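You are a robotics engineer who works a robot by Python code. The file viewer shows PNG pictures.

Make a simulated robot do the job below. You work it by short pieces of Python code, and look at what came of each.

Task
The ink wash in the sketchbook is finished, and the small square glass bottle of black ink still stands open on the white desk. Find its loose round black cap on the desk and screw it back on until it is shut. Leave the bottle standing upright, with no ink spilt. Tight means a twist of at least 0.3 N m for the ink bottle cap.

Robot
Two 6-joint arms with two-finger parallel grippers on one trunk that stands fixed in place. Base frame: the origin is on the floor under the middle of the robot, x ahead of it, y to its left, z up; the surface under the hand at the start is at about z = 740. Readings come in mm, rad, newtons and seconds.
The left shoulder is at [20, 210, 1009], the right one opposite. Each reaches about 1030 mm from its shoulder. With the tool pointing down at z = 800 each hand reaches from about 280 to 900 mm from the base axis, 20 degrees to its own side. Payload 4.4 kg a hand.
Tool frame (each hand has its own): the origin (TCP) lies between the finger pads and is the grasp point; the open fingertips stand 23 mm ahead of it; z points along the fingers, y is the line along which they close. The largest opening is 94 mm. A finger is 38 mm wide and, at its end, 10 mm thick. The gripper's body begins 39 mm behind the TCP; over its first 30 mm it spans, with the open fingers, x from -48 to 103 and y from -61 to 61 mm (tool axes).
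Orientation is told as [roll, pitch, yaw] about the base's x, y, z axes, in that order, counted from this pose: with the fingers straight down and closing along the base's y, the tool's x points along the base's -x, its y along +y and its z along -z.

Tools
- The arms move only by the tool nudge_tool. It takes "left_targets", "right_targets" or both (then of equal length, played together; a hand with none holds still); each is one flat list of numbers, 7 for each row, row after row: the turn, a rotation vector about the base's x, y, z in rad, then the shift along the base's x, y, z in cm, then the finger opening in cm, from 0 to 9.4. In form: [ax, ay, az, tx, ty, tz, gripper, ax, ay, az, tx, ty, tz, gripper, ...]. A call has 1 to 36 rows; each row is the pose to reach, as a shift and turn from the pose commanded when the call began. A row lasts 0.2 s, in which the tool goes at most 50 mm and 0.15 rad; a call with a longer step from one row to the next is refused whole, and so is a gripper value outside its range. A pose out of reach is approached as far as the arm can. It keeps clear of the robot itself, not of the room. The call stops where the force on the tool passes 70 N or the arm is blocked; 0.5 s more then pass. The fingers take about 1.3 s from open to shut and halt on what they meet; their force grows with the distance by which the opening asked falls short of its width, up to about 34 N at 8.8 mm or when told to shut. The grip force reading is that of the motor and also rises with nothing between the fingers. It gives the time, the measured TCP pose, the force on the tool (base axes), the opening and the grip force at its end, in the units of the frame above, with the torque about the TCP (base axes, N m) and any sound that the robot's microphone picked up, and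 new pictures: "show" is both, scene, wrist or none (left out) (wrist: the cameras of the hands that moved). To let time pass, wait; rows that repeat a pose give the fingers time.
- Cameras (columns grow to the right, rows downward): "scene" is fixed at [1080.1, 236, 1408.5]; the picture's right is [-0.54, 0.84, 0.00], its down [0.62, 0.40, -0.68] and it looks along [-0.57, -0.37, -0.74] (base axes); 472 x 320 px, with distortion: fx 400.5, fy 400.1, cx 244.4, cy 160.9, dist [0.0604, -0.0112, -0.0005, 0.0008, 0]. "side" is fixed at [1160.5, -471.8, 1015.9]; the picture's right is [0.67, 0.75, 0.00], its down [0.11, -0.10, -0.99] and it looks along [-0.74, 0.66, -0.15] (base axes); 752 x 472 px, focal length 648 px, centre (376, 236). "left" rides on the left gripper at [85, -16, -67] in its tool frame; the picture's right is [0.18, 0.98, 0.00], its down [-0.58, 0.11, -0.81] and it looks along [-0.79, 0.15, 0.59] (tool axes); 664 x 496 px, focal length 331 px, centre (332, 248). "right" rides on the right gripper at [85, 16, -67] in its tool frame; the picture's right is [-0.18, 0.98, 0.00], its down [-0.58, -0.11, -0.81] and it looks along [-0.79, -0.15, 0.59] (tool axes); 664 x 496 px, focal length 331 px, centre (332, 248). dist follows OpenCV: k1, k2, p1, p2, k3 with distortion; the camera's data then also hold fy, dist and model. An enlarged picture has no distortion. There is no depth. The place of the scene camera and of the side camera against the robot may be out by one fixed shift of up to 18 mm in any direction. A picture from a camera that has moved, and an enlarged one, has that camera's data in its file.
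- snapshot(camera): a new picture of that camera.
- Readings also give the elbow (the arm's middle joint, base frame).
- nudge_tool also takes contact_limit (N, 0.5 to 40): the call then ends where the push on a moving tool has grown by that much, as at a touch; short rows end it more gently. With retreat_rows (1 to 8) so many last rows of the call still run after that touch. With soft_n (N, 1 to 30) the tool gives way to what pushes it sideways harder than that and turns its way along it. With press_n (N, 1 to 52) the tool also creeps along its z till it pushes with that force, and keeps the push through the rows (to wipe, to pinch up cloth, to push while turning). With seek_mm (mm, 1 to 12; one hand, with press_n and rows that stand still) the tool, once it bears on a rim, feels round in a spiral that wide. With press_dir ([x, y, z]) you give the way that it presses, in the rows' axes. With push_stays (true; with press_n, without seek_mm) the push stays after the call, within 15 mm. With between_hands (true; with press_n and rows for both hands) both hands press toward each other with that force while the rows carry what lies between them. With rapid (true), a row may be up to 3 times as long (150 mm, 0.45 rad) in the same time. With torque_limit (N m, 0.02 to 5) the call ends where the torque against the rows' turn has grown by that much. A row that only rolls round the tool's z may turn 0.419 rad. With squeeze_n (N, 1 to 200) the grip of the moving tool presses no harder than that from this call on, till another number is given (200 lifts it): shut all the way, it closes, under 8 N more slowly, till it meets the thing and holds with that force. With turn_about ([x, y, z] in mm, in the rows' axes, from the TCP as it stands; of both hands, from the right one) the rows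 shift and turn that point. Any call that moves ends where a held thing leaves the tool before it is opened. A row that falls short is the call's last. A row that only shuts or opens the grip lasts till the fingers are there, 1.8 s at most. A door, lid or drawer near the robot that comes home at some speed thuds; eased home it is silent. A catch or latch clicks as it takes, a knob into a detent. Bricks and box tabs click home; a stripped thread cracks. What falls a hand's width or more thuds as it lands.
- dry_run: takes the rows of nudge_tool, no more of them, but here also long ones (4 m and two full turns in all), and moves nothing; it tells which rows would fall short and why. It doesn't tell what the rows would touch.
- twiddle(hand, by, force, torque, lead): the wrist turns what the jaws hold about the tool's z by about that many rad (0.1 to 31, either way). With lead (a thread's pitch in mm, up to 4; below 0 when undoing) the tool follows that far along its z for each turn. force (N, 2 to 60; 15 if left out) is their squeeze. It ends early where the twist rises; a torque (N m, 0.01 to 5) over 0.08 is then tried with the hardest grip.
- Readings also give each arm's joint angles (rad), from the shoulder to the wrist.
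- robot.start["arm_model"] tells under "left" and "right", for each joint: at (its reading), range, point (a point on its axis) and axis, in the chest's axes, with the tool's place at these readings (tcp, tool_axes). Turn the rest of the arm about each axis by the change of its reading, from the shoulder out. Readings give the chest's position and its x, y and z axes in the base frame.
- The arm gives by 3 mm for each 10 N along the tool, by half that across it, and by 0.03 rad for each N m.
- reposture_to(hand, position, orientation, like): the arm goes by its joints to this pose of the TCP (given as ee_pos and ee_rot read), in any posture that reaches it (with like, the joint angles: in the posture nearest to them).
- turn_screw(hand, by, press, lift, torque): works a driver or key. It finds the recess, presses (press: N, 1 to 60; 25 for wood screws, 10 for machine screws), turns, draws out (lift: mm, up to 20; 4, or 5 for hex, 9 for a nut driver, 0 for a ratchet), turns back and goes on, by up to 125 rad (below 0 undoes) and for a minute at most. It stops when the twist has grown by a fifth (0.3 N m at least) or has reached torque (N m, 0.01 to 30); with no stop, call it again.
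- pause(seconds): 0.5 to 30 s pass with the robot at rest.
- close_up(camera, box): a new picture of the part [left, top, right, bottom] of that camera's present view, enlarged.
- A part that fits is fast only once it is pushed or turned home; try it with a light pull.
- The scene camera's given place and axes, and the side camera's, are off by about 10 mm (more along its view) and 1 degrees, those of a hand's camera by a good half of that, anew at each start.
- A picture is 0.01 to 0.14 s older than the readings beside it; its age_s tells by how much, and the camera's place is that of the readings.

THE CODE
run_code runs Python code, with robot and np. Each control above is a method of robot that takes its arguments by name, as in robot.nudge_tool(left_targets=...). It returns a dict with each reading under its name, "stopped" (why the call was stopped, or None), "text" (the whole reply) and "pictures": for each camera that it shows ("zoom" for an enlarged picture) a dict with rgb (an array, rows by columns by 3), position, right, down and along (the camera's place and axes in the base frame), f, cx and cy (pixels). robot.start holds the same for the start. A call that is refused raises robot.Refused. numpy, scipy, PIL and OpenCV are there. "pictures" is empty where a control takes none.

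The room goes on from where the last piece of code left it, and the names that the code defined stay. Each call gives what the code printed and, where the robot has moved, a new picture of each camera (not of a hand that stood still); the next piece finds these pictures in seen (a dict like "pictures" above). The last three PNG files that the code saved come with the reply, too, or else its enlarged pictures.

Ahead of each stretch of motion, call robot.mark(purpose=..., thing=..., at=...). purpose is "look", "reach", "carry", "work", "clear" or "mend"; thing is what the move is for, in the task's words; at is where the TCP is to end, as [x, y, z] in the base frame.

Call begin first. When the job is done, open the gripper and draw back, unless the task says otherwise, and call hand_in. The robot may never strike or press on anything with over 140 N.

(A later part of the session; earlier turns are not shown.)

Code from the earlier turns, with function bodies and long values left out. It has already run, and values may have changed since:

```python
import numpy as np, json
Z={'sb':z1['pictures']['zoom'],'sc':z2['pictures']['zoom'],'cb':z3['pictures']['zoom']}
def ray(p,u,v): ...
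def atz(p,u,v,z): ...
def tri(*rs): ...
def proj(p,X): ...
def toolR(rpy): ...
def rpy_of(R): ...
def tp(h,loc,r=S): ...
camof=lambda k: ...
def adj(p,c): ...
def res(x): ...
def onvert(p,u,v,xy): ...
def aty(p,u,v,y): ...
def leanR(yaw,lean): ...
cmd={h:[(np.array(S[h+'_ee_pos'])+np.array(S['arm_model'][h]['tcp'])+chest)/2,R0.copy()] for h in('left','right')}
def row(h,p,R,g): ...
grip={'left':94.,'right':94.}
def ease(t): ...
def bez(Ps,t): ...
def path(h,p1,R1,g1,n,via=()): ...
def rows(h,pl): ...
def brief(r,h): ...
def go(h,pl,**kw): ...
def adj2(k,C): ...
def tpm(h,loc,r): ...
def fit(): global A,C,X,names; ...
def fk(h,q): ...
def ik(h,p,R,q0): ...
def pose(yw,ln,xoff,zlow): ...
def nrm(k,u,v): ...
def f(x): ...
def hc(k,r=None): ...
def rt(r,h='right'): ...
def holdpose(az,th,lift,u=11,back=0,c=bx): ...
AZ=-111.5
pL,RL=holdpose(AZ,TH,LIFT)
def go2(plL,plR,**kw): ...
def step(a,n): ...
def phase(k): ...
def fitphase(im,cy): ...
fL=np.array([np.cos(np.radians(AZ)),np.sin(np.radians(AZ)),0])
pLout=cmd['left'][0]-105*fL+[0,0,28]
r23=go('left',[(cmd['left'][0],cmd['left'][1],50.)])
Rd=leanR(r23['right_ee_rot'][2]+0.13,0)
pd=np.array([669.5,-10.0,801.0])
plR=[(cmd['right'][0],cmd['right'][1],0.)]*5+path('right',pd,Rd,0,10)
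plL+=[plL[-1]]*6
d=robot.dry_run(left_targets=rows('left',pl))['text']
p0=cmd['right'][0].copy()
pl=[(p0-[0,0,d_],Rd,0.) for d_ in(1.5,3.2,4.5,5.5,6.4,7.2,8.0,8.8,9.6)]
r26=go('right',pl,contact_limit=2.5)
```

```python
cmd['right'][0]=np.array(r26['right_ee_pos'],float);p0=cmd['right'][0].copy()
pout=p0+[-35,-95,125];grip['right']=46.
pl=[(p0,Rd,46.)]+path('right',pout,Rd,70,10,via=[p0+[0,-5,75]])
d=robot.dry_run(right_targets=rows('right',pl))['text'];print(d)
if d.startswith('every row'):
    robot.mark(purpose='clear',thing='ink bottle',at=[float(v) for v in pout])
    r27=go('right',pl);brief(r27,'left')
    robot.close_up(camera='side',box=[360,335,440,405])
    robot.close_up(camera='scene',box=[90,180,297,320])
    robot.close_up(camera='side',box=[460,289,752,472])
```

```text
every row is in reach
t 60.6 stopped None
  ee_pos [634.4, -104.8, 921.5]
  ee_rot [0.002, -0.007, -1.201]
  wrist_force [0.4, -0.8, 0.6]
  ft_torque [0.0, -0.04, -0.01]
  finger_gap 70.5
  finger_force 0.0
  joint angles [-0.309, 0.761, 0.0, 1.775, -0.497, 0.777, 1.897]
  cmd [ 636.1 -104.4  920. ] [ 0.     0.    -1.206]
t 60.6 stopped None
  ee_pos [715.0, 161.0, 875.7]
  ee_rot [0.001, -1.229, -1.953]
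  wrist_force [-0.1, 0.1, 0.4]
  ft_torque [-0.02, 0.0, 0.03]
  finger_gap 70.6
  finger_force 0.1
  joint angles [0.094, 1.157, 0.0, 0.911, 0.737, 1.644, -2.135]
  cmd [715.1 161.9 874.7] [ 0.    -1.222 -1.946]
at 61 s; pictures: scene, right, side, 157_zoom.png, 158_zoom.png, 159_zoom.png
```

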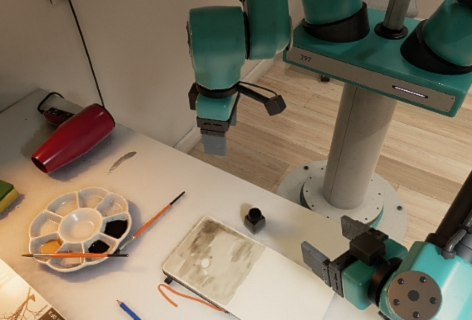

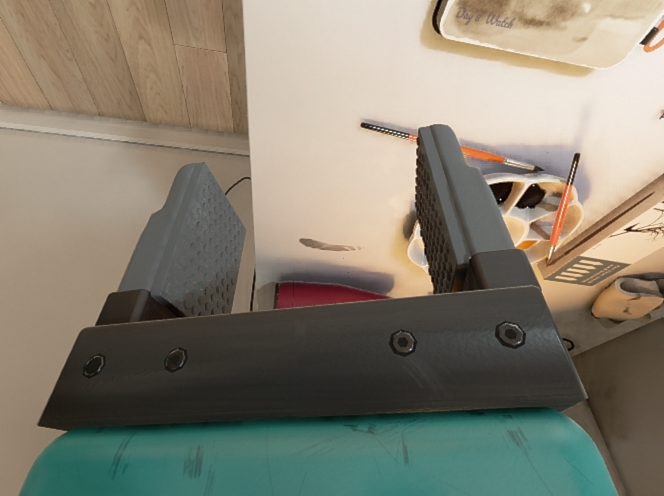

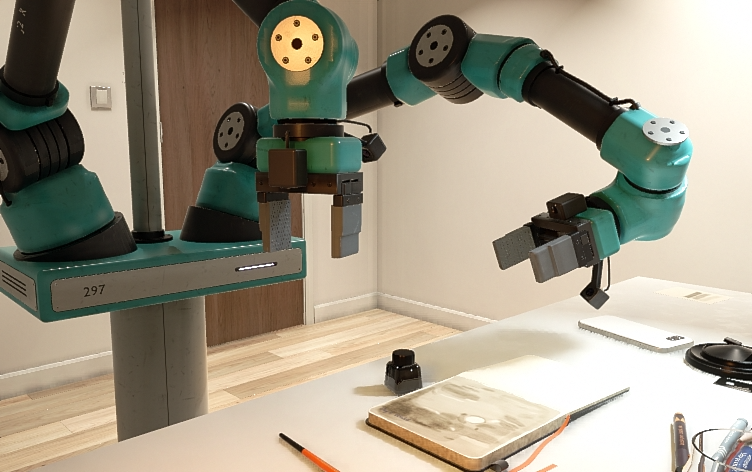

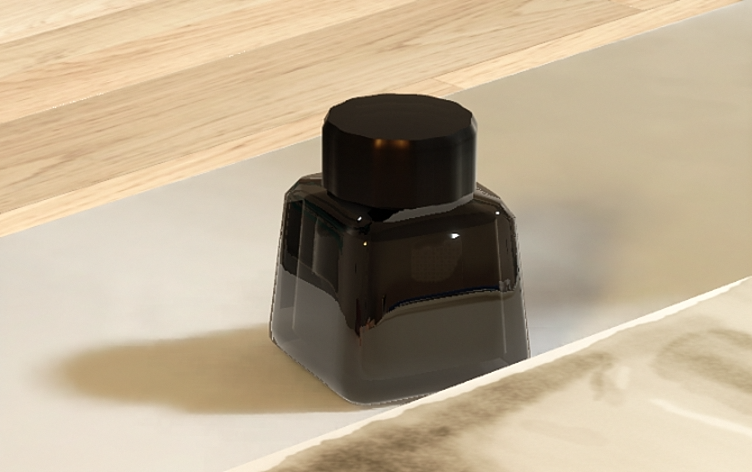

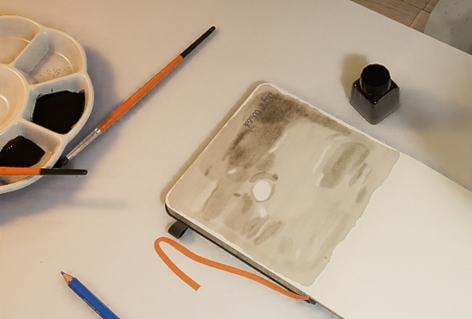

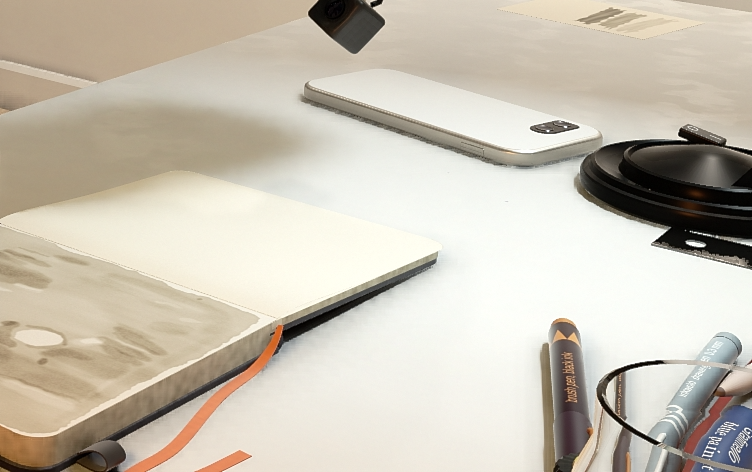

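Request:
hand_in()

```text
Handed in.
```

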